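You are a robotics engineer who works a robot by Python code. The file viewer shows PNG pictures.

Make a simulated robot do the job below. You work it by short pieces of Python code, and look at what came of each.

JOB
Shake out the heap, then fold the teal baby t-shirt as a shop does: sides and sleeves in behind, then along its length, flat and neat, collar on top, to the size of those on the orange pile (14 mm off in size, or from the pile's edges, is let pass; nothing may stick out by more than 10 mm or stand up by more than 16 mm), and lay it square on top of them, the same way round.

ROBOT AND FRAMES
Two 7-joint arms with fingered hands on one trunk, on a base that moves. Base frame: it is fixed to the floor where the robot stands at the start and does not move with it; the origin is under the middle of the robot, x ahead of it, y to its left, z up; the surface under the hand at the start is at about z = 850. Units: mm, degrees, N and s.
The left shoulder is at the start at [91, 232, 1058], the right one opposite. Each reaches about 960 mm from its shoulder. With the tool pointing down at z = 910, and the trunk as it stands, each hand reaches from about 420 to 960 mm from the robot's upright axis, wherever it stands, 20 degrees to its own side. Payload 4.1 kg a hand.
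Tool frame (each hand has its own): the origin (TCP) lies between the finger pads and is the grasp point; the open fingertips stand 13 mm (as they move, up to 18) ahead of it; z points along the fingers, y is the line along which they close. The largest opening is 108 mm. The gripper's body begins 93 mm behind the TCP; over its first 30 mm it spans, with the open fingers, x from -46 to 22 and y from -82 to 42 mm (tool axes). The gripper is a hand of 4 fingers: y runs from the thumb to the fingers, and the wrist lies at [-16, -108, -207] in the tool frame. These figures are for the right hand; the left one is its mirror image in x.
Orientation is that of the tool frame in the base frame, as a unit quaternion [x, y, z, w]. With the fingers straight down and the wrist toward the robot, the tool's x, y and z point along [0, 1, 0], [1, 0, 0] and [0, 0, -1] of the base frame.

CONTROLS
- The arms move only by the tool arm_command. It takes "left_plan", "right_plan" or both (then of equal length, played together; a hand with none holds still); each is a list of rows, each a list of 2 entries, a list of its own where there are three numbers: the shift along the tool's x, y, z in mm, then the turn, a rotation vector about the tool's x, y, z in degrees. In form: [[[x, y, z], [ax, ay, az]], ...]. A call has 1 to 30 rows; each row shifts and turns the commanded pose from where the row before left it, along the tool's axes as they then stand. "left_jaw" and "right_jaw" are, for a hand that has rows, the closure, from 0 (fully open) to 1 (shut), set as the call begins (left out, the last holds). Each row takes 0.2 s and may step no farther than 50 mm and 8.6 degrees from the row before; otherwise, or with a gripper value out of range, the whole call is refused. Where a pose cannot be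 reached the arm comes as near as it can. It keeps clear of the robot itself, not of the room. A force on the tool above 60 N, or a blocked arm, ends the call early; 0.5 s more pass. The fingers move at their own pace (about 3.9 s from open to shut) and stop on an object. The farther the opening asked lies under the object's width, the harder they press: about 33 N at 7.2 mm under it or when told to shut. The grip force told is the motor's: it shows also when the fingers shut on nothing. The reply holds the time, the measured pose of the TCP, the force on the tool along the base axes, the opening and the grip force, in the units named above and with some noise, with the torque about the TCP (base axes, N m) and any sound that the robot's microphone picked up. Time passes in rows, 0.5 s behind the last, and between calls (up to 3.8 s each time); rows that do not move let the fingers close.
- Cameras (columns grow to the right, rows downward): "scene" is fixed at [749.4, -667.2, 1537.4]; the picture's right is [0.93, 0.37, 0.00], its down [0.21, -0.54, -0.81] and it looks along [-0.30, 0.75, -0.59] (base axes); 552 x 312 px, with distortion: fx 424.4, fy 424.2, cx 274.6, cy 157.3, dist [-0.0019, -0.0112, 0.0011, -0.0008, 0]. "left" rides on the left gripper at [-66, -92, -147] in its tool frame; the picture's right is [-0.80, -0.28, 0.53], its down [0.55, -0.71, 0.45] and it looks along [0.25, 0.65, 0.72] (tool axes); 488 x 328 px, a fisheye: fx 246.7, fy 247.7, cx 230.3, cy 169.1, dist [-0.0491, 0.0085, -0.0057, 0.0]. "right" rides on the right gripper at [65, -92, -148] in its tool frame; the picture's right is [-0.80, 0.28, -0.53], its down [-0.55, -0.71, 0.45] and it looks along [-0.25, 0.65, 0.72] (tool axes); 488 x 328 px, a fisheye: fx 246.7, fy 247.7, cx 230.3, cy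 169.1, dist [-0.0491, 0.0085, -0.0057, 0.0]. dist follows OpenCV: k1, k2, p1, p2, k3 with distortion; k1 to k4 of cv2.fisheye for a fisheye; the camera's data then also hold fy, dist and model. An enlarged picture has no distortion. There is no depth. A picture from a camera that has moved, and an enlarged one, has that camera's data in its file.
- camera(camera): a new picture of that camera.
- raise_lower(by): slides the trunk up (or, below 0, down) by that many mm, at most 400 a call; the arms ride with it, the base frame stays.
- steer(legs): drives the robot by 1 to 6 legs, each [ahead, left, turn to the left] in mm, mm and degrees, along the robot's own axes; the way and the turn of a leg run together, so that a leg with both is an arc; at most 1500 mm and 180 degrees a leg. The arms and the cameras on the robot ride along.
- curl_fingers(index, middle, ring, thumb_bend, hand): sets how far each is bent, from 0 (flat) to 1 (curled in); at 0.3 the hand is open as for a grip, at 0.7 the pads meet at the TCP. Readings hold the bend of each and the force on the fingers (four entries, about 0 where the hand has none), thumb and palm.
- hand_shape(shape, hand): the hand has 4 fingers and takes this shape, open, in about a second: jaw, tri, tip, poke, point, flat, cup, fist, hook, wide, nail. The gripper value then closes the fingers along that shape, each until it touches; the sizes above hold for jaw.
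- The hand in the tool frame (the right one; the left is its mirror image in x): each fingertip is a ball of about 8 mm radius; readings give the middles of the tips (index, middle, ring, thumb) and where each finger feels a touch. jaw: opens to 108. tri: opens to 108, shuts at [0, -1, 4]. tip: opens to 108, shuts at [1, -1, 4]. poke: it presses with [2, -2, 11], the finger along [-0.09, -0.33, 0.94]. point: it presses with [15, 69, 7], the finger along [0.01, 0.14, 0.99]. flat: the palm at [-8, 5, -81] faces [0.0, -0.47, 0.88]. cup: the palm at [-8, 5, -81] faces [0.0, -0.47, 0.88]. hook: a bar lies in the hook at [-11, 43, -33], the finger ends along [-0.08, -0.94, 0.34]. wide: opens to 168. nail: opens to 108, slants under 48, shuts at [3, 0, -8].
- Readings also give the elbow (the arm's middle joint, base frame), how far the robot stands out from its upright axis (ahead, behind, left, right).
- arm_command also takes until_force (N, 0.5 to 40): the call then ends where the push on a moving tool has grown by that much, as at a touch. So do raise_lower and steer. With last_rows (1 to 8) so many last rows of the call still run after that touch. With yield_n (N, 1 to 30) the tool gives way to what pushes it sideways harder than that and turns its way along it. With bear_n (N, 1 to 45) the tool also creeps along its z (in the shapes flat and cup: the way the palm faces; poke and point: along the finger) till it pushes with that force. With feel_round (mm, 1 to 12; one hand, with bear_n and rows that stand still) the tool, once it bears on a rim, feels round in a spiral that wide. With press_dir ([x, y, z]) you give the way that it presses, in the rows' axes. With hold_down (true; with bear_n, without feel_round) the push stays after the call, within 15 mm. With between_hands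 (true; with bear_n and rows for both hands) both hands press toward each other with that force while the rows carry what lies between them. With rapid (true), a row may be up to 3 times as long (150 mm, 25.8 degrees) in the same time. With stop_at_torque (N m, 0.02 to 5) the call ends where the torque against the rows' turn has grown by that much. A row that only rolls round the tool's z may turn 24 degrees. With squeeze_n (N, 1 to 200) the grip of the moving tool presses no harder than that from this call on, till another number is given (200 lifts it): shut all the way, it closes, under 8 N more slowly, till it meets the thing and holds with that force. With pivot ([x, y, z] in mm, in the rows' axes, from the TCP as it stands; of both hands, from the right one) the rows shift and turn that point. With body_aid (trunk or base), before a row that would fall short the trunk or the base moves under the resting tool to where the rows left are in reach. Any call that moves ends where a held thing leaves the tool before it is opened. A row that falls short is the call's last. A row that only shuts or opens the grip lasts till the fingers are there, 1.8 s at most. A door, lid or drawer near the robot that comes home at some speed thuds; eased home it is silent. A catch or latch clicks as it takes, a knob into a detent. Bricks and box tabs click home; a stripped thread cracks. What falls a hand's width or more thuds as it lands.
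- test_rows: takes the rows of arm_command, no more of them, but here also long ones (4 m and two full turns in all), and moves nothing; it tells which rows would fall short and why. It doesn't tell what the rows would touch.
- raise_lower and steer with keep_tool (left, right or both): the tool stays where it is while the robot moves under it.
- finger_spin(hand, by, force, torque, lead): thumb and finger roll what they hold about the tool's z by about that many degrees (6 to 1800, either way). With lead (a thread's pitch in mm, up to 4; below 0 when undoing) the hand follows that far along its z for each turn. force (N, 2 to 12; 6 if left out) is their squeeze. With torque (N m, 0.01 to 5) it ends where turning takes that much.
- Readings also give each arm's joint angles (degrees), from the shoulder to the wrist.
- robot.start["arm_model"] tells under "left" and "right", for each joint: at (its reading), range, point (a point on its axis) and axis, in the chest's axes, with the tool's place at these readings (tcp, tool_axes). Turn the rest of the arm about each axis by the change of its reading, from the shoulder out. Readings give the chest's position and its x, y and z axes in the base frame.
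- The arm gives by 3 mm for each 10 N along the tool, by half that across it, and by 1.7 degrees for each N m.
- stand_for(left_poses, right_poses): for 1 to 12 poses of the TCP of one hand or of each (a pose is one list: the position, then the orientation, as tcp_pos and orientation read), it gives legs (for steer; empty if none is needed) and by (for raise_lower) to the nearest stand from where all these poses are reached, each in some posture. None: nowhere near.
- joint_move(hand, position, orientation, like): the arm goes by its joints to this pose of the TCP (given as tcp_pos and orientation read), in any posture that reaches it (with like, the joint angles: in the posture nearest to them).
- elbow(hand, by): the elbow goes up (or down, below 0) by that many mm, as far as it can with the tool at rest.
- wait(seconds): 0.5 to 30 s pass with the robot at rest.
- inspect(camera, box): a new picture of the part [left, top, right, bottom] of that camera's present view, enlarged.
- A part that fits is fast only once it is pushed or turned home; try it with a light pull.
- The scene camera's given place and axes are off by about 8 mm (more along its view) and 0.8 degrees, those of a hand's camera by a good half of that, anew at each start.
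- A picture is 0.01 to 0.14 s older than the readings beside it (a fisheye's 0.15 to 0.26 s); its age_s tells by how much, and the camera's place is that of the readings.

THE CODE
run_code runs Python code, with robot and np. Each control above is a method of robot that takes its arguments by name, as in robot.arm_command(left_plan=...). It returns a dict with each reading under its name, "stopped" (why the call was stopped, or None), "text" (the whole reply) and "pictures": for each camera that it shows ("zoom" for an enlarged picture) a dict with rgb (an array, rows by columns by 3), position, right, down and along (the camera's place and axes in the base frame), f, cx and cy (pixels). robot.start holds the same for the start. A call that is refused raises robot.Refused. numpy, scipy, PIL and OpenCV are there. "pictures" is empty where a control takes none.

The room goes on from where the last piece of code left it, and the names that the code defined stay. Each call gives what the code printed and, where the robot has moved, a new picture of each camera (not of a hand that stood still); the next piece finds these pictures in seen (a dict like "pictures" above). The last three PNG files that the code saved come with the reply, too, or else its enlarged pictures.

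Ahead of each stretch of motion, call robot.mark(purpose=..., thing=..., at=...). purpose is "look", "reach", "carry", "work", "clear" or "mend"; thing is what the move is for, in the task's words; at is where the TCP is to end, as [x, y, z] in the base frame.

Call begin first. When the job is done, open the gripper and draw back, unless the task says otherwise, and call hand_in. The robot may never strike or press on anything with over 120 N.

Request:
begin()

```text
The code runs in /workdir/runs/start0.
clock: 0.0
left_tcp_pos: [634.2, 188.4, 1160.8]
left_orientation: [0.707, 0.707, -0.001, -0.001]
left_contact_force: [0.0, 0.0, 0.0]
left_wrist_torque: [0.0, 0.0, 0.0]
left_grip_width: 107.7
left_grip_force: 0.1
left_shape: jaw
left_bend: [0.3, 0.3, 0.3, 0.3]
left_finger forces: [0.0, 0.0, 0.0, 0.0, 0.1, 0.0]
left_fingertips: [[-8.7, 61.2, 3.8], [9.7, 62.1, 3.2], [28.4, 62.2, 0.5], [7.3, -60.7, 2.4]]
left_joint angles: [101.8, 64.6, -56.8, 107.2, 84.7, -96.2, 64.9]
left_elbow: [361.0, 462.0, 1207.0]
right_tcp_pos: [547.6, -406.8, 1156.5]
right_orientation: [0.706, 0.708, 0.0, 0.0]
right_contact_force: [0.0, 0.0, 0.0]
right_wrist_torque: [0.0, 0.0, 0.0]
right_grip_width: 108.0
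right_grip_force: 0.1
right_shape: jaw
right_bend: [0.3, 0.3, 0.3, 0.3]
right_finger forces: [0.0, 0.1, 0.0, 0.1, 0.0, 0.0]
right_fingertips: [[9.3, 62.0, 3.7], [-10.6, 62.2, 4.0], [-27.6, 62.1, -0.1], [-6.9, -61.3, 2.1]]
right_joint angles: [-3.6, 133.4, 25.9, 107.0, 117.7, -60.8, 33.5]
right_elbow: [108.0, -509.0, 1304.0]
trunk travel left (down, up): [-540.0, 400.0]
robot x, y, heading: [2.0, 0.4, -0.2]
stands out: [720.0, 290.0, 530.0, 590.0]
chest position: [3.5, -0.6, 1032.6]
chest axes: [[1.0, 0.0, -0.0034], [0.0, 1.0, 0.0006], [0.0034, -0.0006, 1.0]]
at 0 s; pictures: scene, right, left
```

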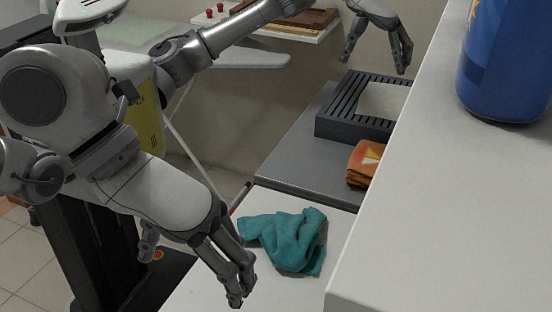

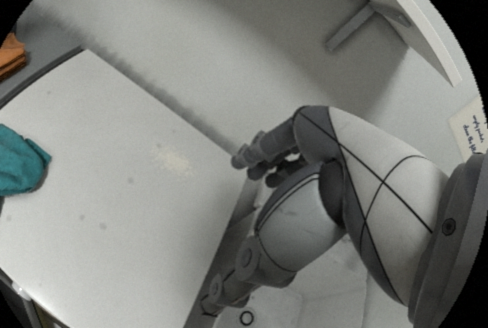

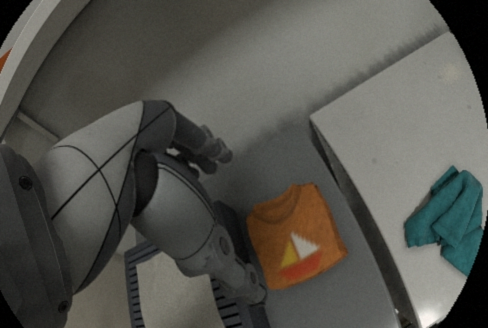

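```python
import os, cv2
from PIL import Image
print(os.listdir('.'))
print(robot.start.keys())
for k,v in robot.start['pictures'].items():
    print(k,{a:(b if a!='rgb' else b.shape) for a,b in v.items()})
print(robot.start['arm_model'])
def save(name,rgb,s=1):
    im=Image.fromarray(np.asarray(rgb).astype(np.uint8))
    if s!=1: im=im.resize((int(im.width*s),int(im.height*s)),Image.BICUBIC)
    im.save(name)
for k,v in robot.start['pictures'].items(): save(k+'_0.png',v['rgb'],2.5)
```

```text
['now.json', '.link', '.new', '.mark', '.shown', 'printed.txt', 'pics']
dict_keys(['stopped', 'text', 'clock', 'left_tcp_pos', 'left_orientation', 'left_contact_force', 'left_wrist_torque', 'left_grip_width', 'left_grip_force', 'left_shape', 'left_bend', 'left_finger forces', 'left_fingertips', 'left_joint angles', 'left_elbow', 'right_tcp_pos', 'right_orientation', 'right_contact_force', 'right_wrist_torque', 'right_grip_width', 'right_grip_force', 'right_shape', 'right_bend', 'right_finger forces', 'right_fingertips', 'right_joint angles', 'right_elbow', 'trunk travel left (down, up)', 'robot x, y, heading', 'stands out', 'chest position', 'chest axes', 'pictures', 'arm_model'])
scene {'position': array([ 749.4, -667.2, 1537.4]), 'right': array([0.9302, 0.3671, 0.    ]), 'down': array([ 0.2149, -0.5444, -0.8108]), 'along': array([-0.2977,  0.7542, -0.5853]), 'f': 424.4, 'cx': 274.6, 'cy': 157.3, 'fy': 424.2, 'dist': array([-0.0019, -0.0112,  0.0011, -0.0008,  0.    ]), 'model': 'radial', 'age_s': 0.053, 'rgb': (312, 552, 3)}
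right {'position': array([ 455.4, -341.5, 1303.8]), 'right': array([ 0.2864, -0.7962,  0.533 ]), 'down': array([-0.705 , -0.5518, -0.4454]), 'along': array([ 0.6488, -0.2482, -0.7194]), 'f': 246.7, 'cx': 230.3, 'cy': 169.1, 'fy': 247.7, 'dist': array([-0.0491,  0.0085, -0.0057,  0.    ]), 'model': 'fisheye', 'age_s': 0.201, 'rgb': (328, 488, 3)}
left {'position': array([ 542.3,  122.4, 1308.7]), 'right': array([-0.2837, -0.7995, -0.5295]), 'down': array([-0.7078,  0.5471, -0.447 ]), 'along': array([ 0.647,  0.248, -0.721]), 'f': 246.7, 'cx': 230.3, 'cy': 169.1, 'fy': 247.7, 'dist': array([-0.0491,  0.0085, -0.0057,  0.    ]), 'model': 'fisheye', 'age_s': 0.207, 'rgb': (328, 488, 3)}
{'left': {'at': [101.84, 64.56, -56.76, 107.22, 84.68, -96.2, 64.87], 'range': [[-66.0, 170.0], [-23.0, 147.0], [-147.0, 147.0], [2.0, 144.0], [-164.0, 164.0], [-115.0, 115.0], [-172.0, 172.0]], 'point': [[66.5, 166.3, 0.4], [87.7, 232.1, 25.5], [163.7, 308.2, 65.9], [356.5, 462.4, 175.0], [409.5, 380.4, 226.2], [517.2, 206.1, 338.9], [550.5, 206.1, 295.1]], 'axis': [[0.001, -0.9555, -0.295], [-0.2084, -0.2887, 0.9345], [-0.6617, -0.662, -0.352], [0.5691, -0.1377, -0.8107], [-0.2704, 0.8997, -0.3427], [-0.7204, -0.4252, -0.5478], [-0.6057, 0.001, 0.7957]], 'slides': [False, False, False, False, False, False, False], 'tcp': [626.4, 189.7, 132.4], 'tool_axes': [[0.0, 1.0, -0.0012], [1.0, 0.0, 0.0048], [0.0048, -0.0012, -1.0]]}, 'right': {'at': [-3.59, 133.41, 25.89, 107.01, 117.74, -60.78, 33.51], 'range': [[-66.0, 170.0], [-23.0, 147.0], [-147.0, 147.0], [2.0, 144.0], [-164.0, 164.0], [-115.0, 115.0], [-172.0, 172.0]], 'point': [[66.5, -165.1, 0.6], [65.2, -238.6, 0.7], [68.1, -322.1, 79.6], [103.9, -507.8, 272.1], [205.5, -476.0, 300.8], [430.4, -421.8, 334.6], [463.7, -421.7, 290.9]], 'axis':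 [[-0.001, -0.9552, 0.2961], [-0.9982, 0.0185, 0.0565], [0.0254, -0.7264, 0.6869], [-0.3876, 0.6262, 0.6765], [0.8737, 0.4835, 0.0531], [0.4405, -0.8328, 0.3352], [0.6065, 0.0008, -0.7951]], 'slides': [False, False, False, False, False, False, False], 'tcp': [539.8, -405.4, 128.3], 'tool_axes': [[-0.0019, 1.0, -0.0004], [1.0, 0.0019, 0.0059], [0.0059, -0.0004, -1.0]]}}
at 0 s; pictures: scene_0.png, right_0.png, left_0.png
```

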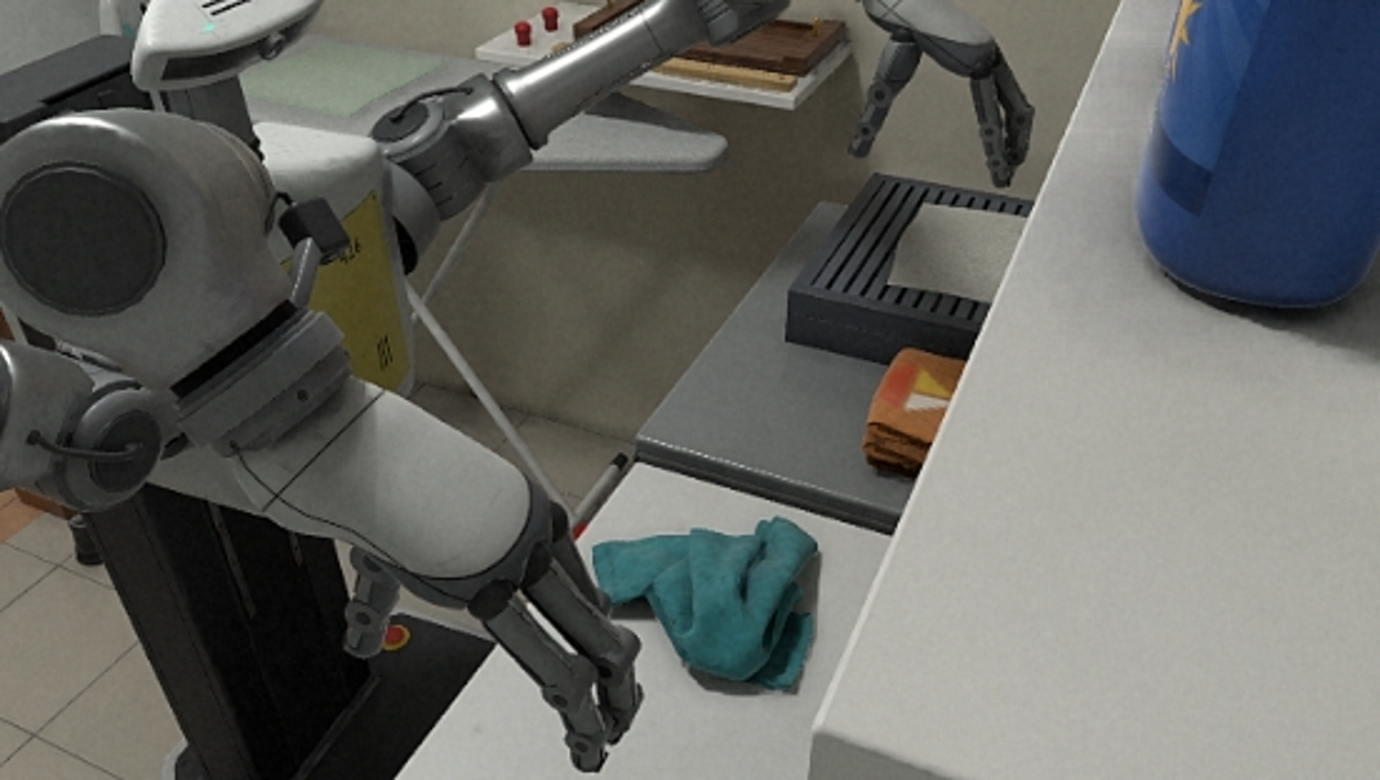

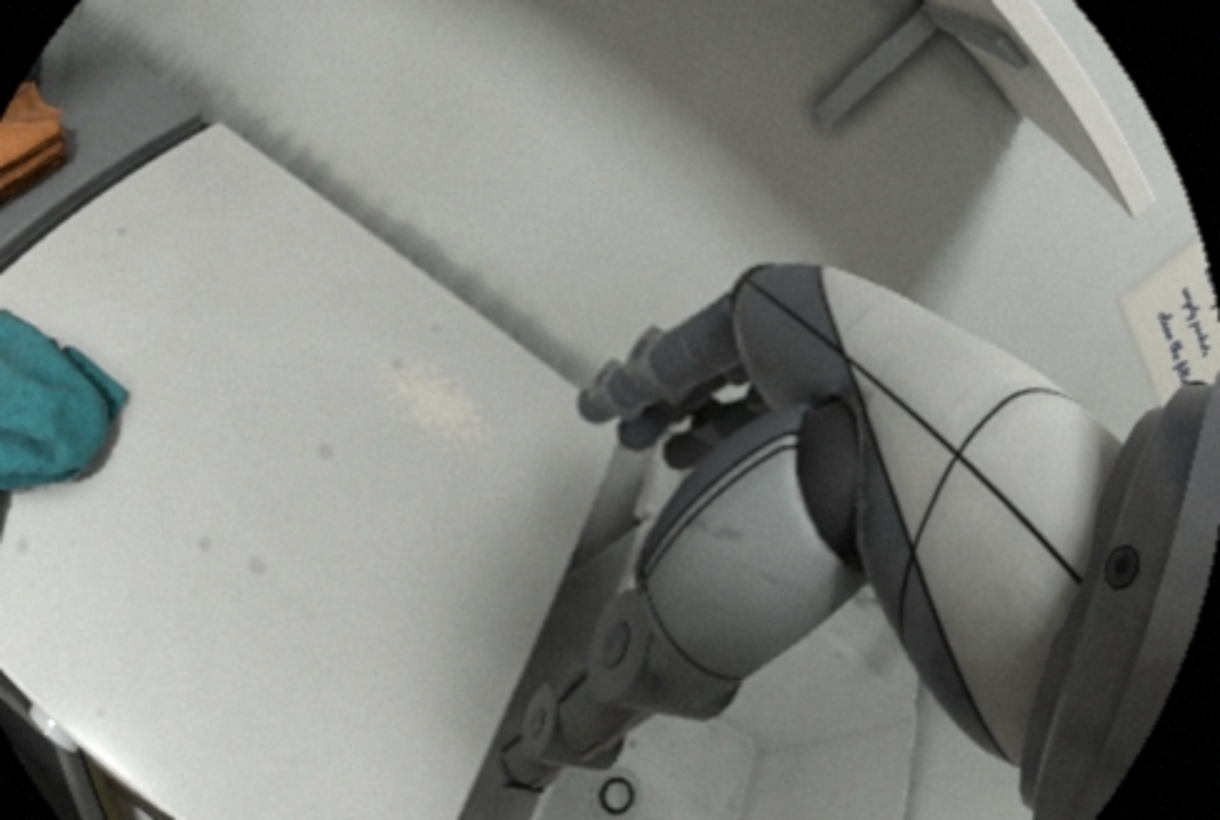

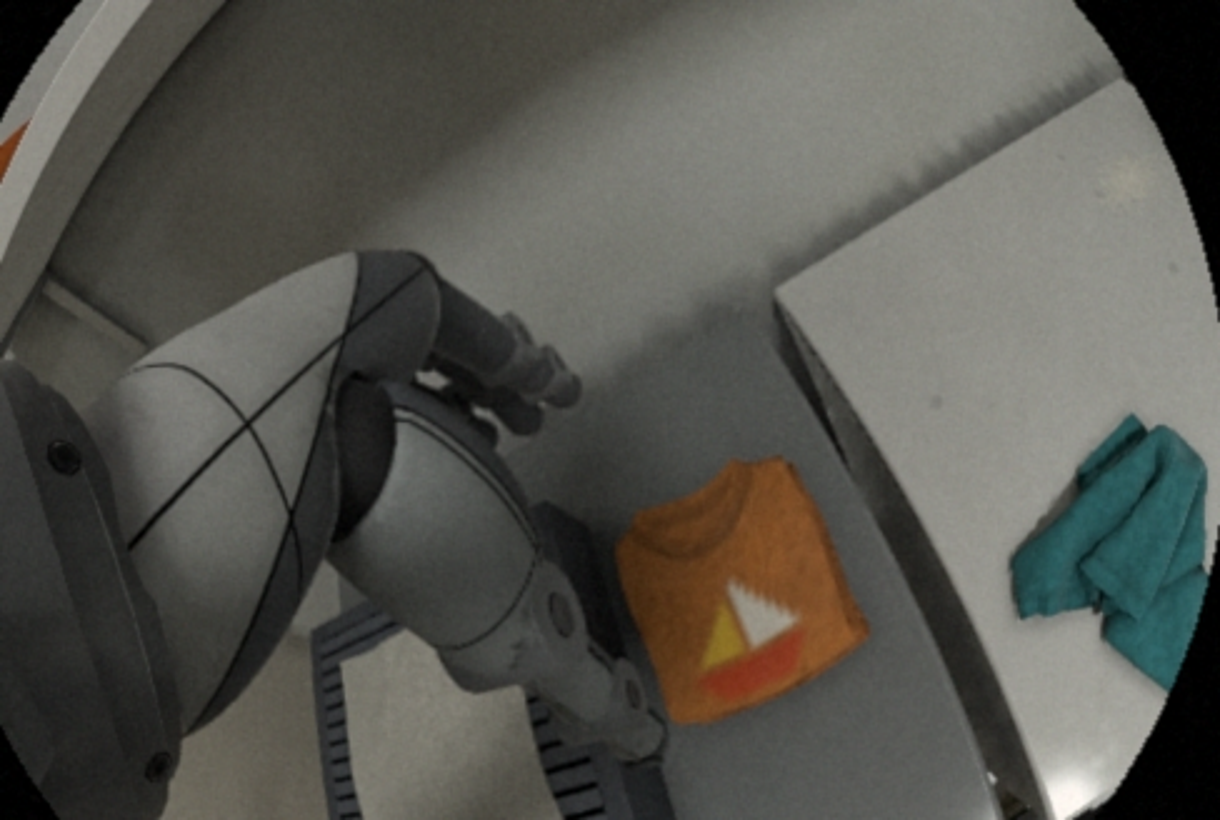

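```python
from scipy.spatial.transform import Rotation as Rot
from PIL import ImageDraw
def camR(p): return np.array([p['right'],p['down'],p['along']],float)
def proj(p,P):
    P=np.asarray(P,float); sh=P.shape[:-1]; P=P.reshape(-1,3)
    c=(P-np.asarray(p['position']))@camR(p).T
    f=p['f']; fy=p.get('fy',f); m=p.get('model',None); d=p.get('dist',None)
    if m=='fisheye':
        r=np.hypot(c[:,0],c[:,1])+1e-9; th=np.arctan2(r,c[:,2])
        td=th*(1+d[0]*th**2+d[1]*th**4+d[2]*th**6+d[3]*th**8)
        x=td*c[:,0]/r; y=td*c[:,1]/r
        x[th>1.35]=1e3
    else:
        z=np.maximum(c[:,2],1e-3); x=c[:,0]/z; y=c[:,1]/z
        if d is not None and len(d)==5:
            r2=np.minimum(x*x+y*y,2); k=1+d[0]*r2+d[1]*r2**2+d[4]*r2**3
            x,y=x*k+2*d[2]*x*y+d[3]*(r2+2*x*x), y*k+d[2]*(r2+2*y*y)+2*d[3]*x*y
    return np.stack([f*x+p['cx'],fy*y+p['cy']],-1).reshape(*sh,2)
def ray(p,uv):
    u,v=uv; f=p['f']; fy=p.get('fy',f); m=p.get('model',None); d=p.get('dist',None)
    x=(u-p['cx'])/f; y=(v-p['cy'])/fy
    if m=='fisheye':
        td=np.hypot(x,y)+1e-12; th=td
        for i in range(30): th=td/(1+d[0]*th**2+d[1]*th**4+d[2]*th**6+d[3]*th**8)
        c=np.array([np.sin(th)*x/td,np.sin(th)*y/td,np.cos(th)])
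    else:
        if d is not None and len(d)==5:
            q=cv2.undistortPoints(np.array([[[u,v]]],float),np.array([[f,0,p['cx']],[0,fy,p['cy']],[0,0,1]]),np.array(d,float))[0,0]; x,y=q
        c=np.array([x,y,1.]); c/=np.linalg.norm(c)
    w=c@camR(p); return w/np.linalg.norm(w)
def onz(p,uv,z):
    r=ray(p,uv); o=np.asarray(p['position'],float); return o+r*(z-o[2])/r[2]
def tri(*obs):
    A=np.zeros((3,3)); b=np.zeros(3)
    for p,uv in obs:
        r=ray(p,uv); M=np.eye(3)-np.outer(r,r); A+=M; b+=M@np.asarray(p['position'])
    X=np.linalg.solve(A,b)
    return X.round(1),[round(float(np.linalg.norm(np.cross(X-p['position'],ray(p,uv)))),1) for p,uv in obs]
def ortho(p,z,xr,yr,s=1.5):
    xs=np.arange(xr[1],xr[0],-1/s); ys=np.arange(yr[1],yr[0],-1/s)
    X,Y=np.meshgrid(xs,ys,indexing='ij'); uv=proj(p,np.stack([X,Y,np.full_like(X,z)],-1)).astype(np.float32)
    return cv2.remap(np.ascontiguousarray(p['rgb']).astype(np.uint8),uv[...,0],uv[...,1],cv2.INTER_CUBIC)
def grid(img,xr,yr,s,step=50,pts=None):
    im=Image.fromarray(img); d=ImageDraw.Draw(im,'RGBA')
    for x in range(int(np.ceil(xr[0]/step))*step,int(xr[1])+1,step):
        v=(xr[1]-x)*s; d.line([(0,v),(im.width,v)],fill=(255,255,0,70)); d.text((2,v+1),str(x),fill=(255,0,0,255))
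    for y in range(int(np.ceil(yr[0]/step))*step,int(yr[1])+1,step):
        u=(yr[1]-y)*s; d.line([(u,0),(u,im.height)],fill=(255,255,0,70)); d.text((u+2,2),str(y),fill=(255,0,0,255))
    for q in (pts or []):
        u=(yr[1]-q[1])*s; v=(xr[1]-q[0])*s; d.ellipse([u-3,v-3,u+3,v+3],outline=(255,0,255,255))
    return np.array(im)
def top(name,p,z,xr,yr,s=1.5,step=50,pts=None):
    g=grid(ortho(p,z,xr,yr,s),xr,yr,s,step,pts)
    if name: save(name,g)
    return g
P0=robot.start['pictures']
for k in P0: top('top_'+k+'.png',P0[k],850,(300,1100),(-750,500),1.0)
```

```text
at 0 s; pictures: top_scene.png, top_right.png, top_left.png
```

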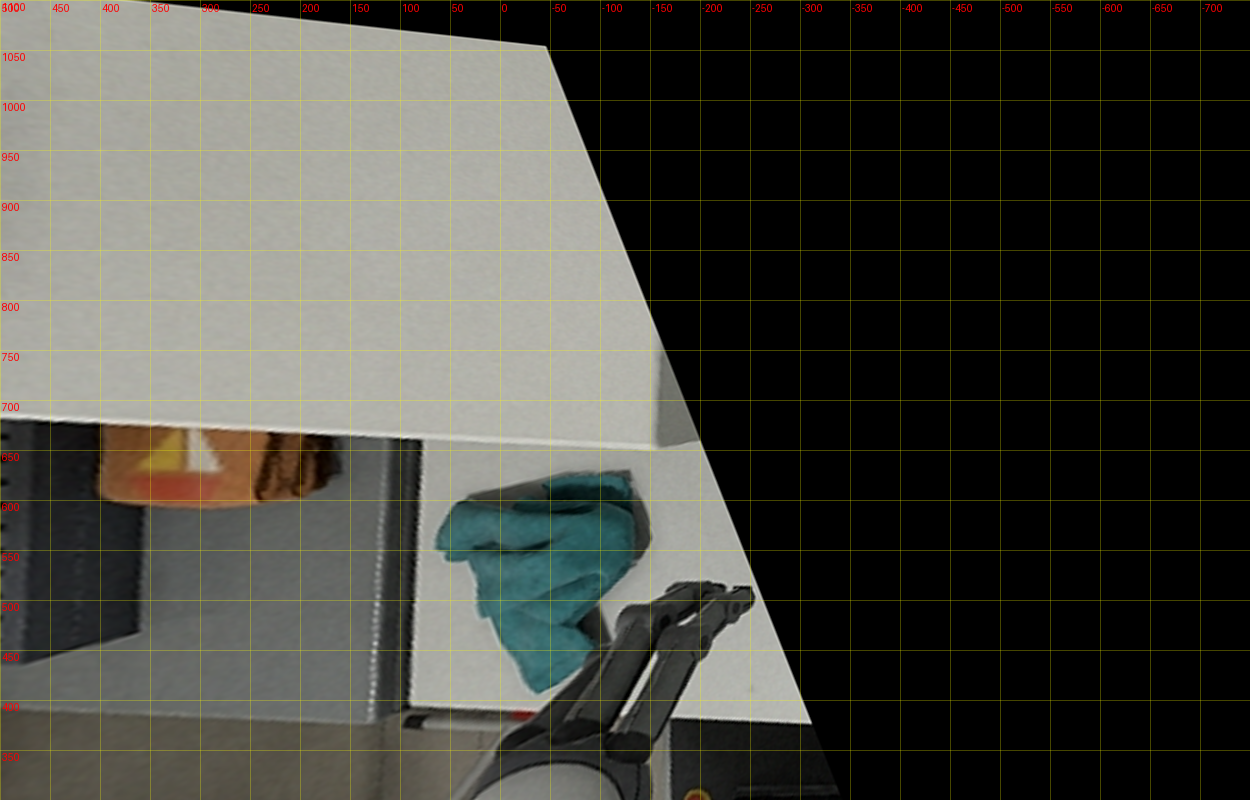

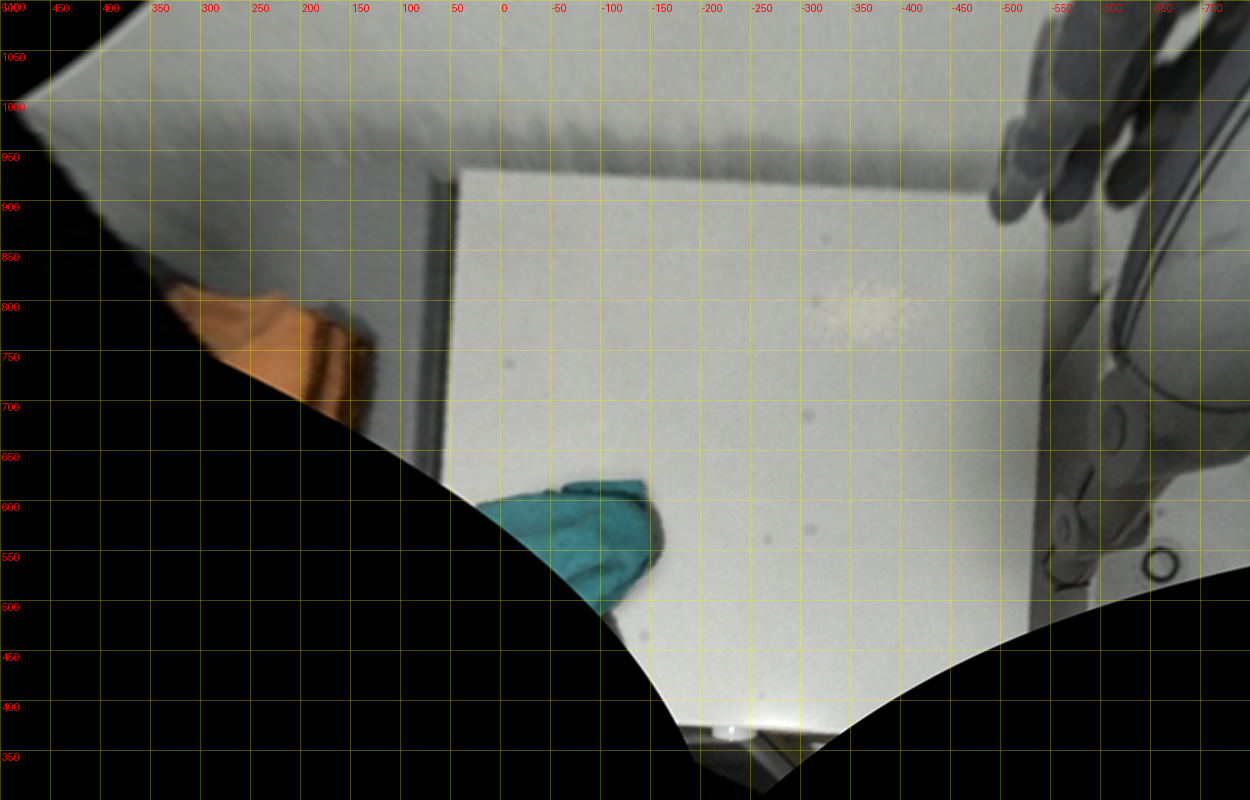

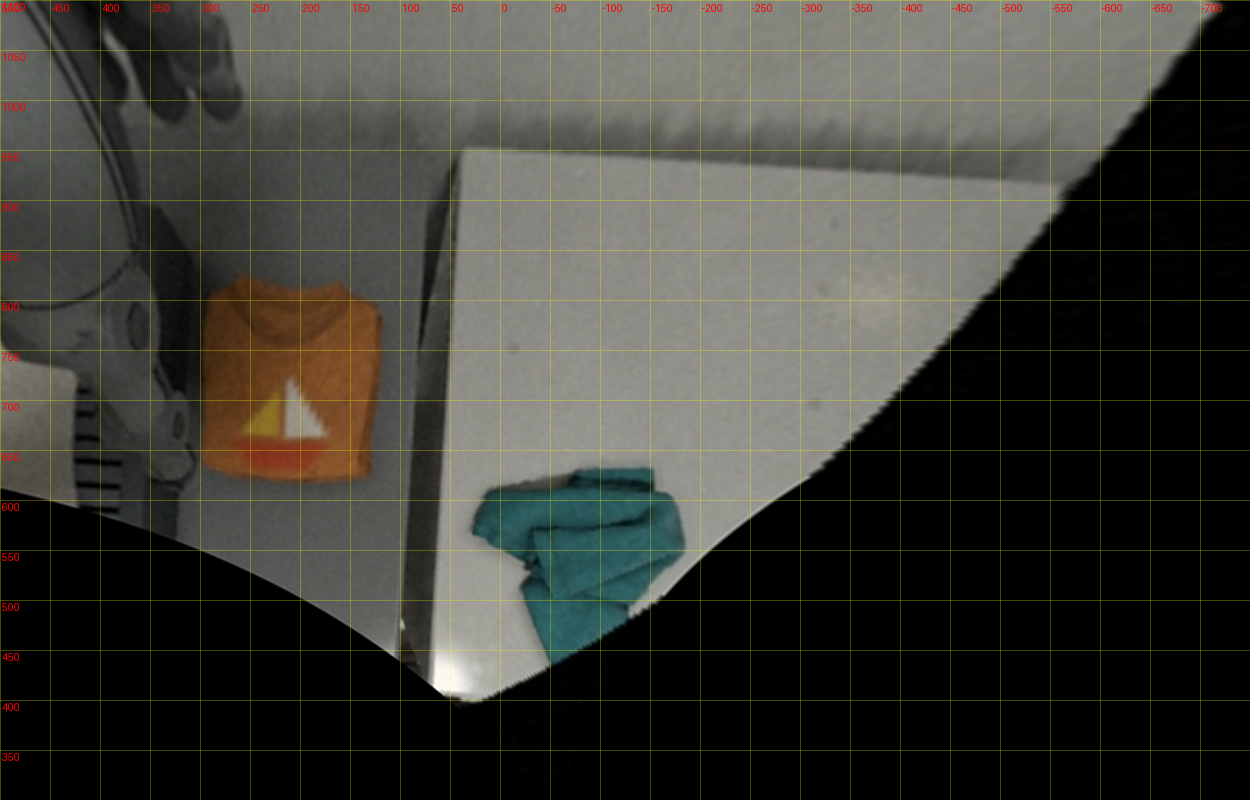

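```python
S,Rr,L=P0['scene'],P0['right'],P0['left']
k=lambda u,v:((u+.5)/2.5-.5,(v+.5)/2.5-.5)
print('shelf corner',tri((S,k(815,730)),(Rr,k(1153,200))))
print('shelf low corner ray',ray(Rr,k(1135,213)),ray(Rr,k(1020,115)))
print('top far left',tri((L,k(777,292)),(Rr,k(217,122))))
print('spot',tri((L,k(936,402)),(Rr,k(122,231))))
print('spot2',tri((L,k(1173,268)),(Rr,k(325,451))))
print('cloth corner',tri((L,k(1133,414)),(Rr,k(128,396))),tri((S,k(812,614)),(Rr,k(128,396))))
print('boat top / hull',tri((S,k(905,409)),(L,k(800,622))))
for uv in [(0,340),(60,190),(150,70),(220,0),(0,200),(60,90),(130,0)]:
    r=ray(L,k(*uv)); print(uv,r.round(3), (L['position']+r*(730-L['position'][0])/r[0]).round())
z=robot.inspect(camera='scene',box=[220,190,350,290]); save('a.png',z['pictures']['zoom']['rgb']); print(z['pictures']['zoom']['rgb'].shape,{a:b for a,b in z['pictures']['zoom'].items() if a!='rgb'})
zl=robot.inspect(camera='left',box=[230,165,365,300]); save('b.png',zl['pictures']['zoom']['rgb']);print({a:b for a,b in zl['pictures']['zoom'].items() if a!='rgb'})
zl2=robot.inspect(camera='left',box=[380,150,488,290]); save('c.png',zl2['pictures']['zoom']['rgb'])
```

```text
shelf corner (array([ 727.5, -551.2, 1381.1]), [0.1, 0.1])
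shelf low corner ray [ 0.78029822 -0.59949778  0.17814909] [ 0.90110568 -0.42094097  0.10400603]
top far left (array([932.8,  38.7, 856. ]), [6.8, 6.8])
spot (array([742.9, -10.1, 853.2]), [7.0, 7.0])
spot2 (array([ 689.1, -308.3,  852.5]), [5.7, 5.7])
cloth corner (array([ 621.8, -146.1,  857.2]), [6.8, 6.8]) (array([ 616.2, -145.2,  922.2]), [33.3, 33.3])
boat top / hull (array([642.5, 165.3, 932. ]), [2.0, 2.0])
(0, 340) [0.674 0.732 0.095] [ 730.  326. 1335.]
(60, 190) [0.821 0.555 0.131] [ 730.  249. 1339.]
(150, 70) [0.923 0.363 0.129] [ 730.  196. 1335.]
(220, 0) [0.967 0.227 0.119] [ 730.  166. 1332.]
(0, 200) [0.77  0.6   0.216] [ 730.  269. 1361.]
(60, 90) [0.861 0.45  0.237] [ 730.  220. 1360.]
(130, 0) [0.922 0.302 0.241] [ 730.  184. 1358.]
(315, 552, 3) {'position': array([ 749.4, -667.2, 1537.4]), 'right': array([0.9302, 0.3671, 0.    ]), 'down': array([ 0.2149, -0.5444, -0.8108]), 'along': array([-0.2977,  0.7542, -0.5853]), 'f': 1334.8, 'cx': 243.0, 'cy': -103.0, 'age_s': 0.053}
{'position': array([ 542.3,  122.4, 1308.7]), 'right': array([-0.2837, -0.7995, -0.5295]), 'down': array([-0.7078,  0.5471, -0.447 ]), 'along': array([ 0.647,  0.248, -0.721]), 'f': 682.8, 'cx': 0.6, 'cy': 14.5, 'age_s': 0.207}
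at 0 s; pictures: a.png, b.png, c.png
```

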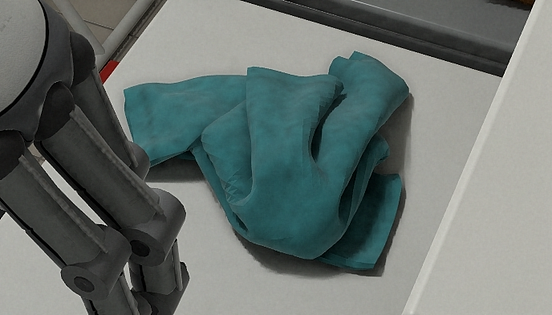

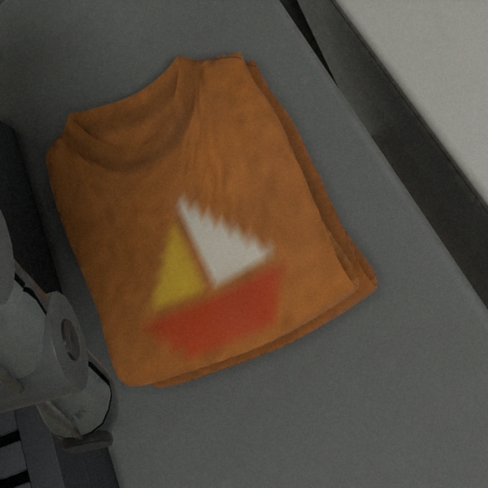

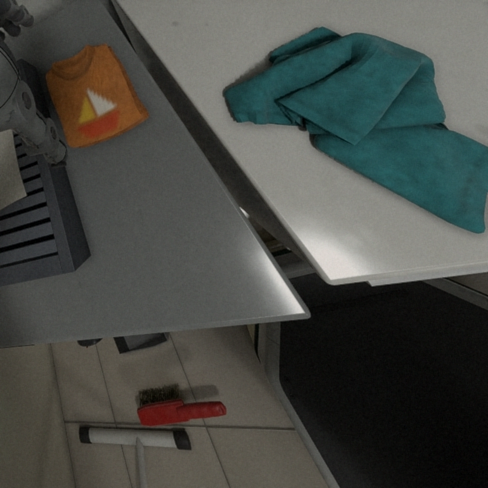

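```python
def zoom(cam,box): return robot.inspect(camera=cam,box=[int(round(b)) for b in box])['pictures']['zoom']
def enh(rgb,g=0.7):
    a=np.asarray(rgb).astype(float); a=a/np.percentile(a[...,1],99.5); return (np.clip(a,0,1)**g*255).astype(np.uint8)
z1=zoom('scene',[235,203,335,281]); save('a.png',enh(z1['rgb'],.9),2.4)
z2=zoom('left',[400,160,484,260]); save('b.png',enh(z2['rgb'],.9),2.4)
z3=zoom('right',[0,110,70,210]); save('c.png',enh(z3['rgb'],.9),2.4)
for z in (z1,z2,z3): print(z['rgb'].shape,{a:b for a,b in z.items() if a!='rgb'})
```

```text
(315, 552, 3) {'position': array([ 749.4, -667.2, 1537.4]), 'right': array([0.9302, 0.3671, 0.    ]), 'down': array([ 0.2149, -0.5444, -0.8108]), 'along': array([-0.2977,  0.7542, -0.5853]), 'f': 1712.4, 'cx': 233.9, 'cy': -184.6, 'age_s': 0.053}
(488, 488, 3) {'position': array([ 542.3,  122.4, 1308.7]), 'right': array([-0.2837, -0.7995, -0.5295]), 'down': array([-0.7078,  0.5471, -0.447 ]), 'along': array([ 0.647,  0.248, -0.721]), 'f': 220.5, 'cx': 14.9, 'cy': 14.9, 'age_s': 0.207}
(488, 488, 3) {'position': array([ 455.4, -341.5, 1303.8]), 'right': array([ 0.2864, -0.7962,  0.533 ]), 'down': array([-0.705 , -0.5518, -0.4454]), 'along': array([ 0.6488, -0.2482, -0.7194]), 'f': 637.5, 'cx': 986.4, 'cy': 284.7, 'age_s': 0.201}
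at 0 s; pictures: a.png, b.png, c.png
```

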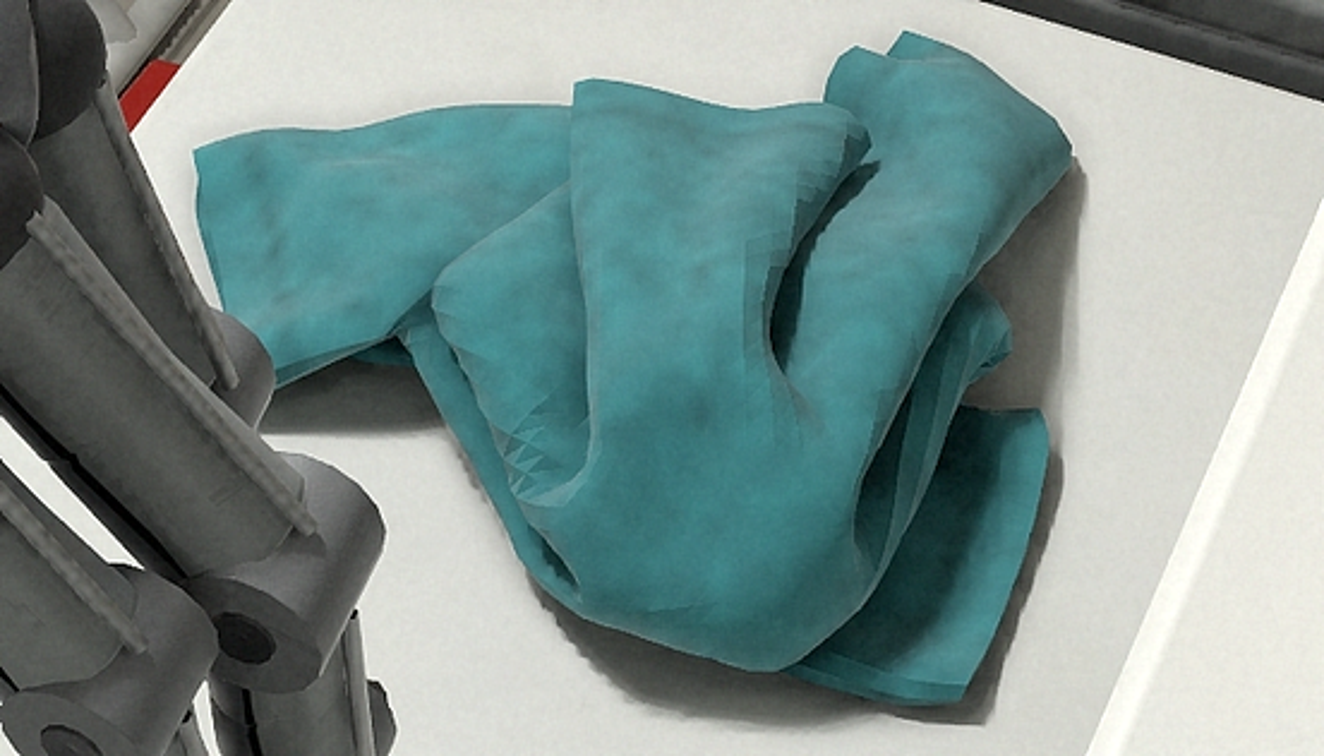

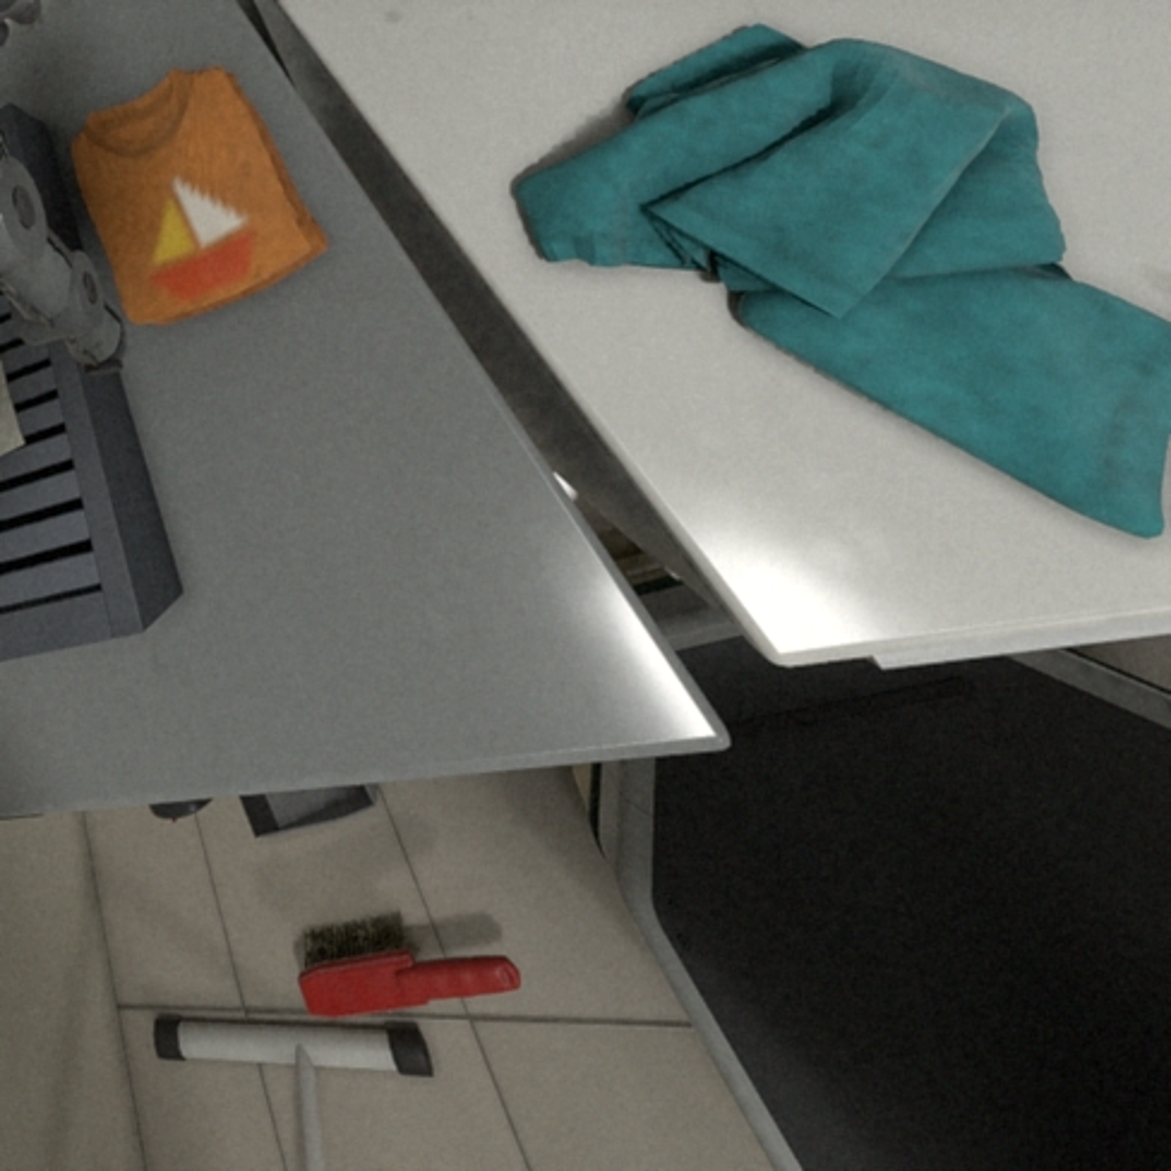

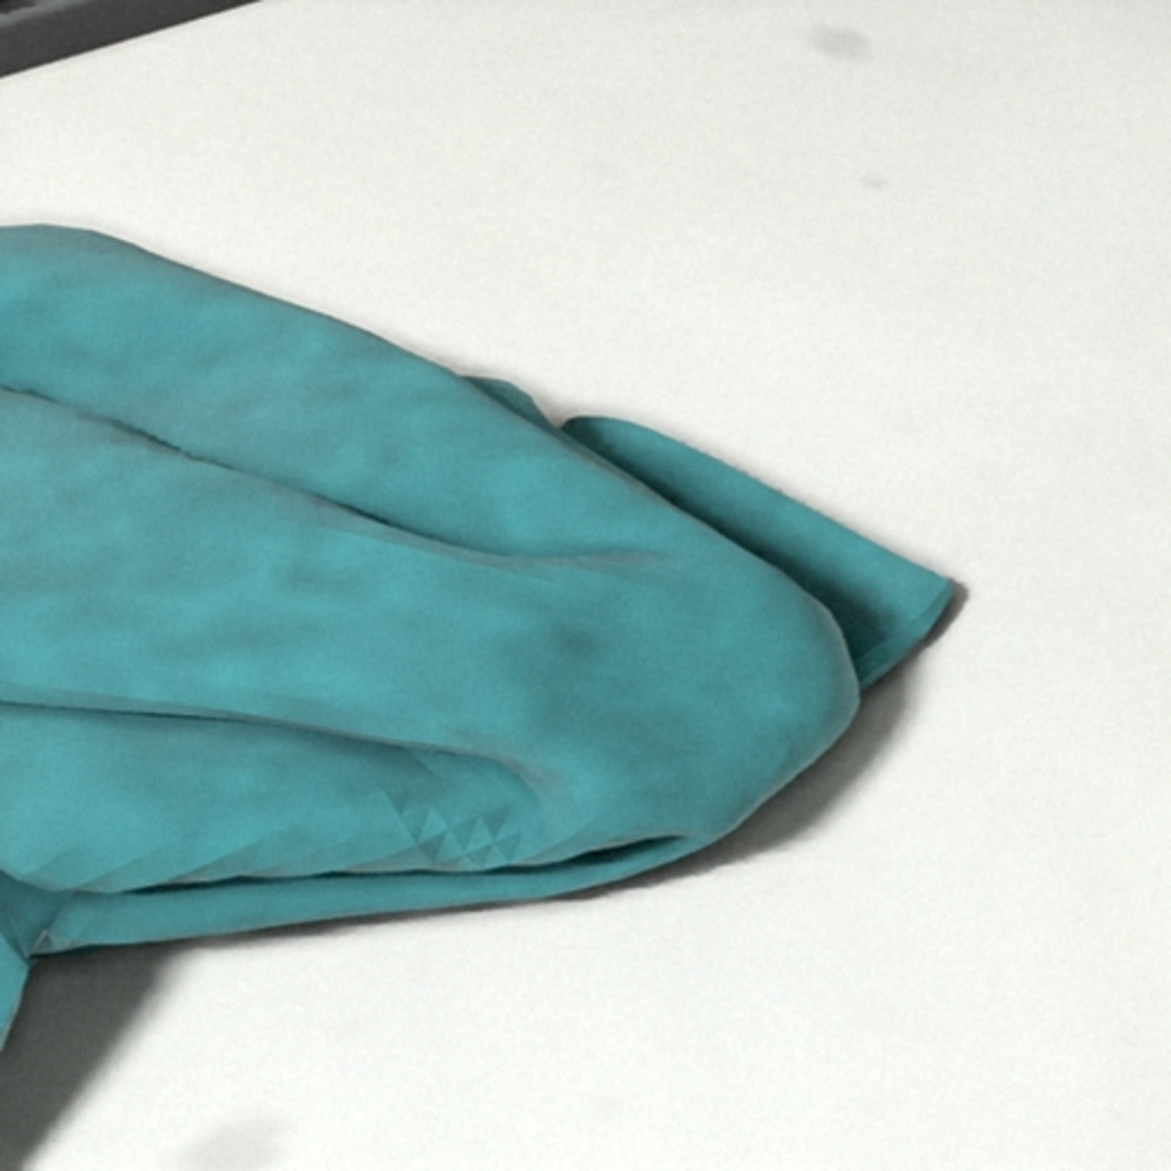

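```python
z4=zoom('left',[402,195,450,255]); save('b.png',enh(z4['rgb'],.6),2.4)
z5=zoom('scene',[270,203,332,238]); save('a.png',enh(z5['rgb'],.9),2.4)
z6=zoom('left',[402,215,428,252]); save('c.png',enh(z6['rgb'],.6),2.4)
for z in (z4,z5,z6): print(z['rgb'].shape,z['f'],z['cx'],z['cy'])
```

```text
(488, 488, 3) 828.3 -720.3 -45.5
(315, 552, 3) 3775.7 40.7 -405.4
(488, 488, 3) 1694.7 -1491.4 -367.8
at 0 s; pictures: b.png, a.png, c.png
```

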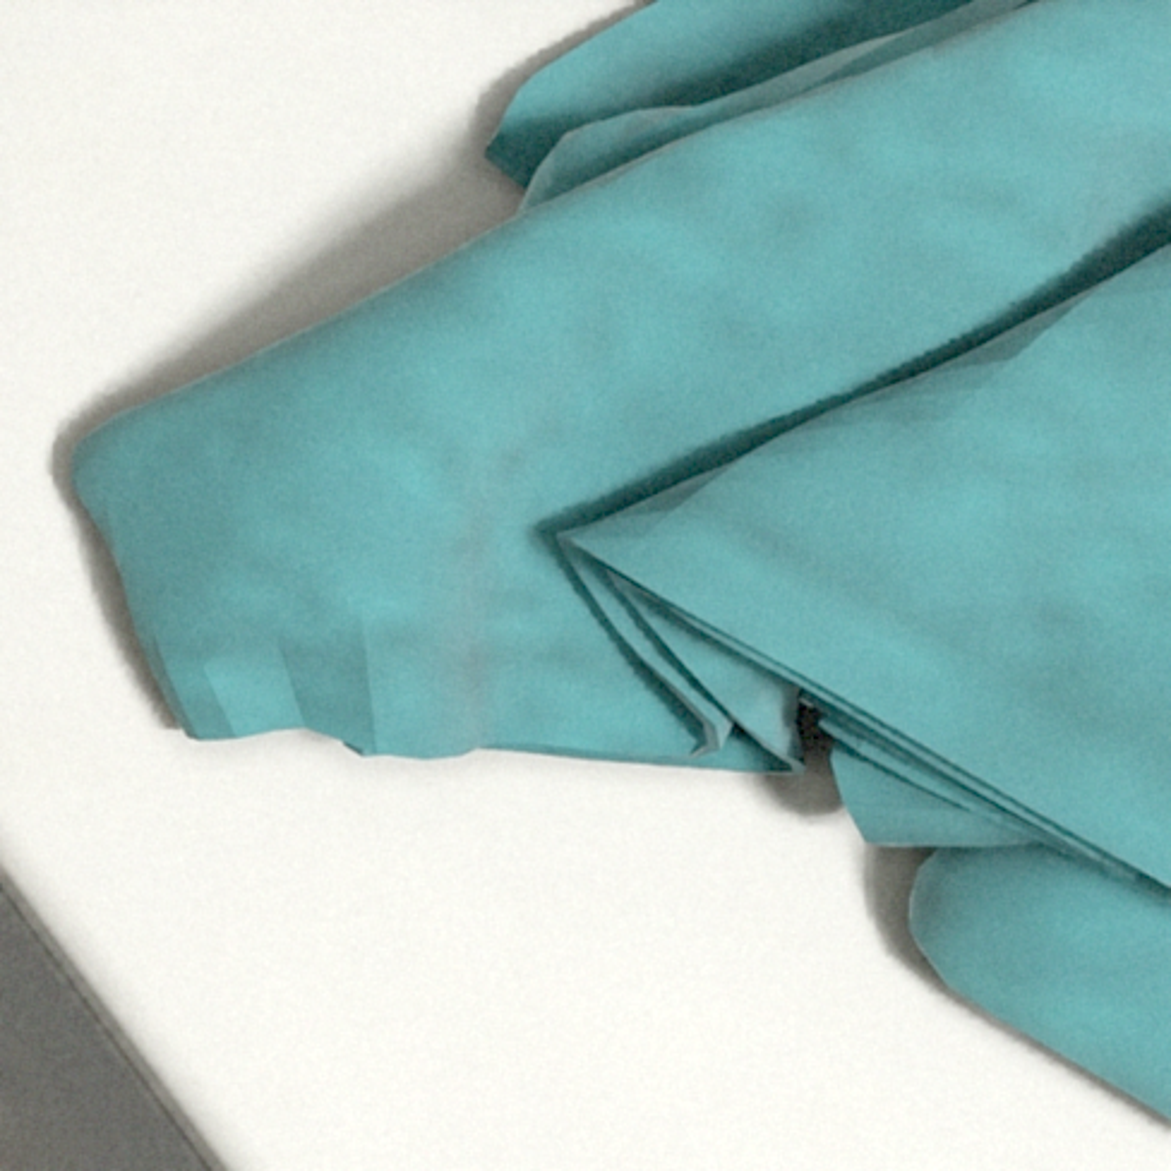

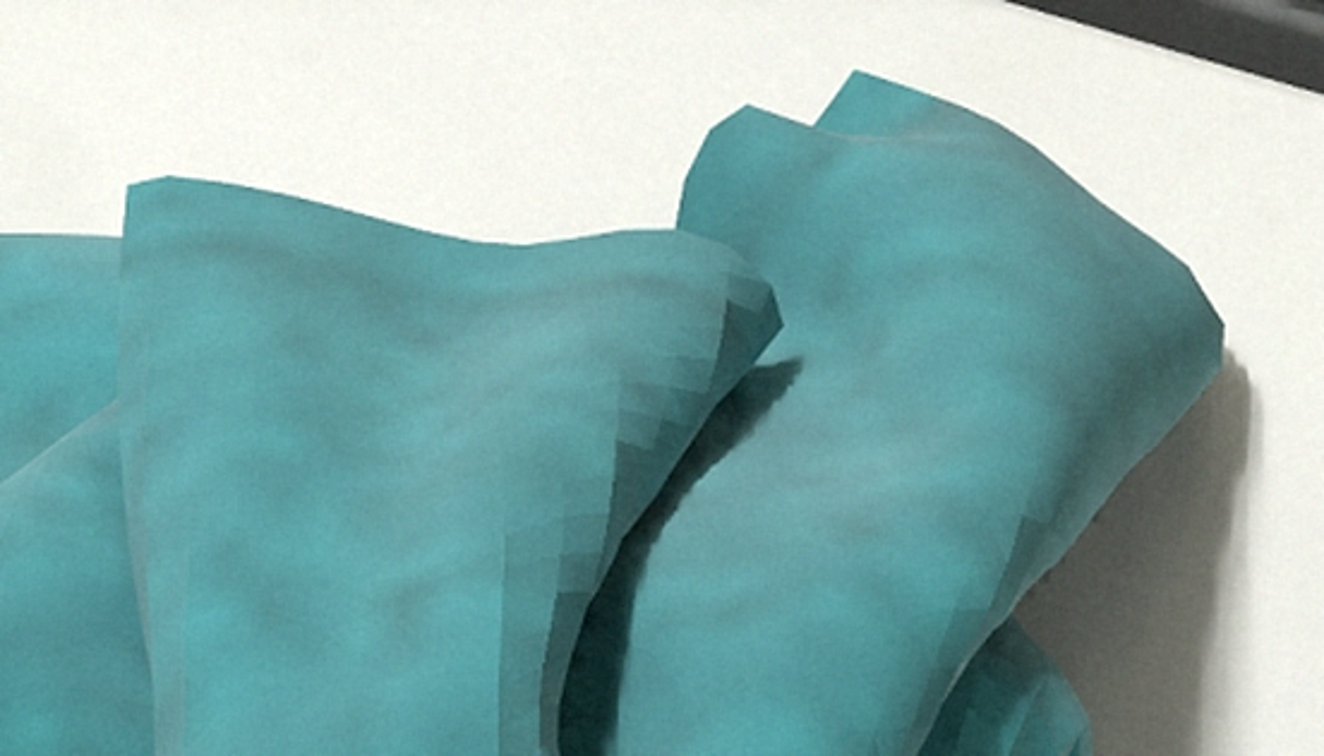

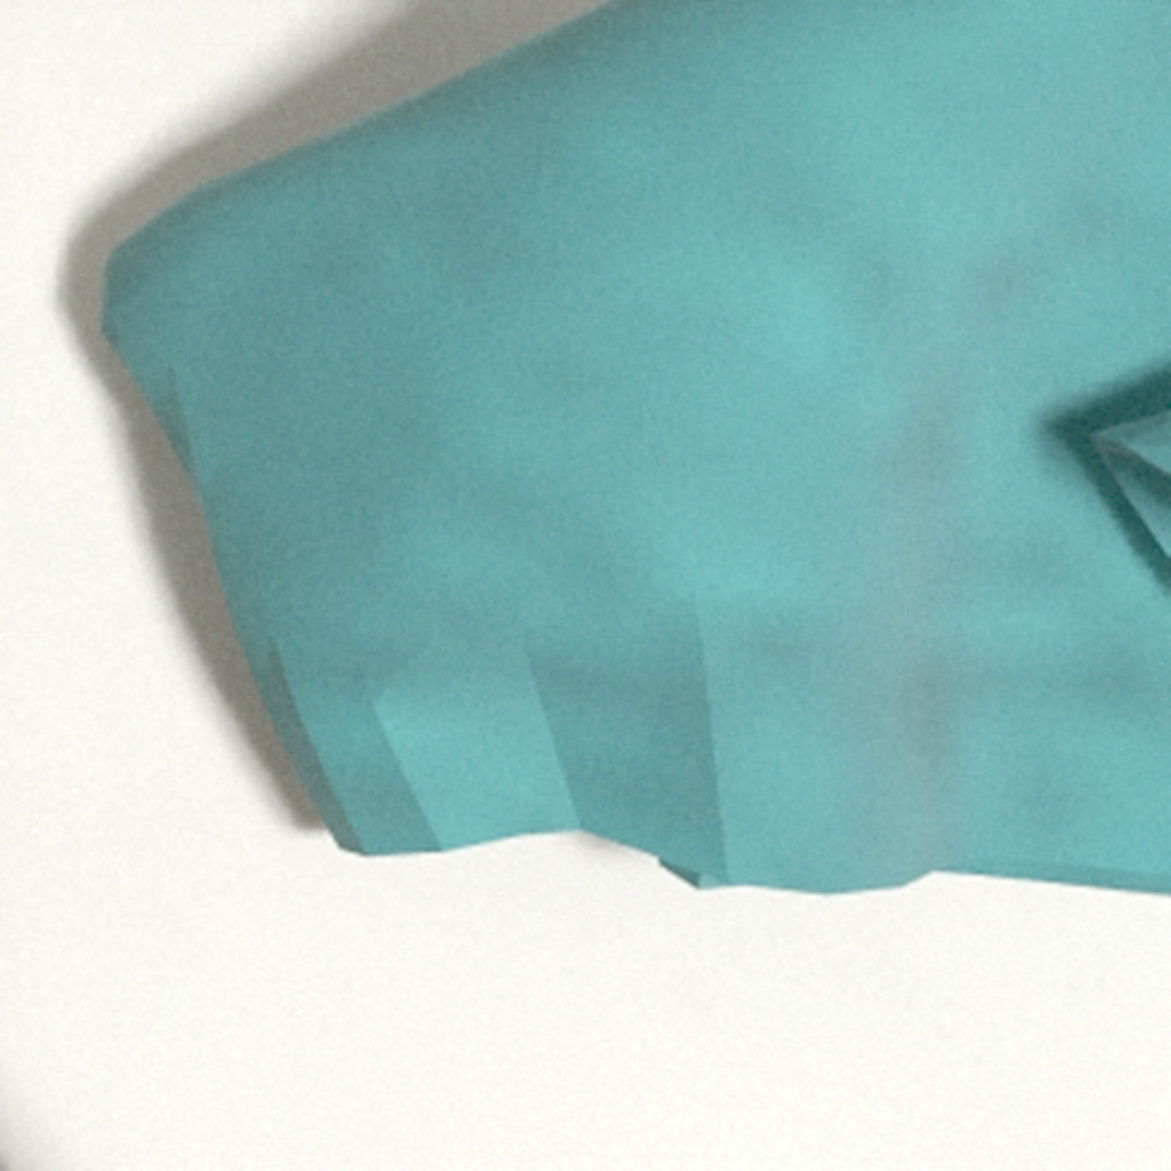

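```python
def cur(cam): return robot.camera(camera=cam)['pictures'][cam]
def zat(cam,P,half,base=None):
    base=base or cur(cam); P=np.atleast_2d(np.array(P,float))
    h=np.array(half,float)*np.ones(3)
    C=np.array([p+h*np.array([a,b,c]) for p in P for a in(-1,1) for b in(-1,1) for c in(-1,1)])
    uv=proj(base,C); H,W=base['rgb'].shape[:2]
    b=[max(0,uv[:,0].min()),max(0,uv[:,1].min()),min(W,uv[:,0].max()),min(H,uv[:,1].max())]
    return zoom(cam,b)
def show(name,z,s=2,g=.8,step=50,marks=None):
    im=Image.fromarray(enh(z['rgb'],g)); im=im.resize((int(im.width*s),int(im.height*s)),Image.BICUBIC); d=ImageDraw.Draw(im,'RGBA')
    for q in (marks if marks is not None else []):
        u,v=(proj(z,q)+.5)*s-.5; d.line([u-6,v,u+6,v],fill=(255,0,0,255)); d.line([u,v-6,u,v+6],fill=(255,0,0,255))
    z['s']=s
    if name: im.save(name)
    return np.array(im)
def px(z,u,v): s=z.get('s',1); return (z,((u+.5)/s-.5,(v+.5)/s-.5))
pl=zat('left',[700,210,895],[105,95,10]); show('a.png',pl,2.2)
ps=zoom('scene',[335,132,395,196]); show('b.png',ps,2.2)
pr=zoom('right',[0,25,35,90]); show('c.png',pr,2.2)
```

```text
at 0 s; pictures: a.png, b.png, c.png
```

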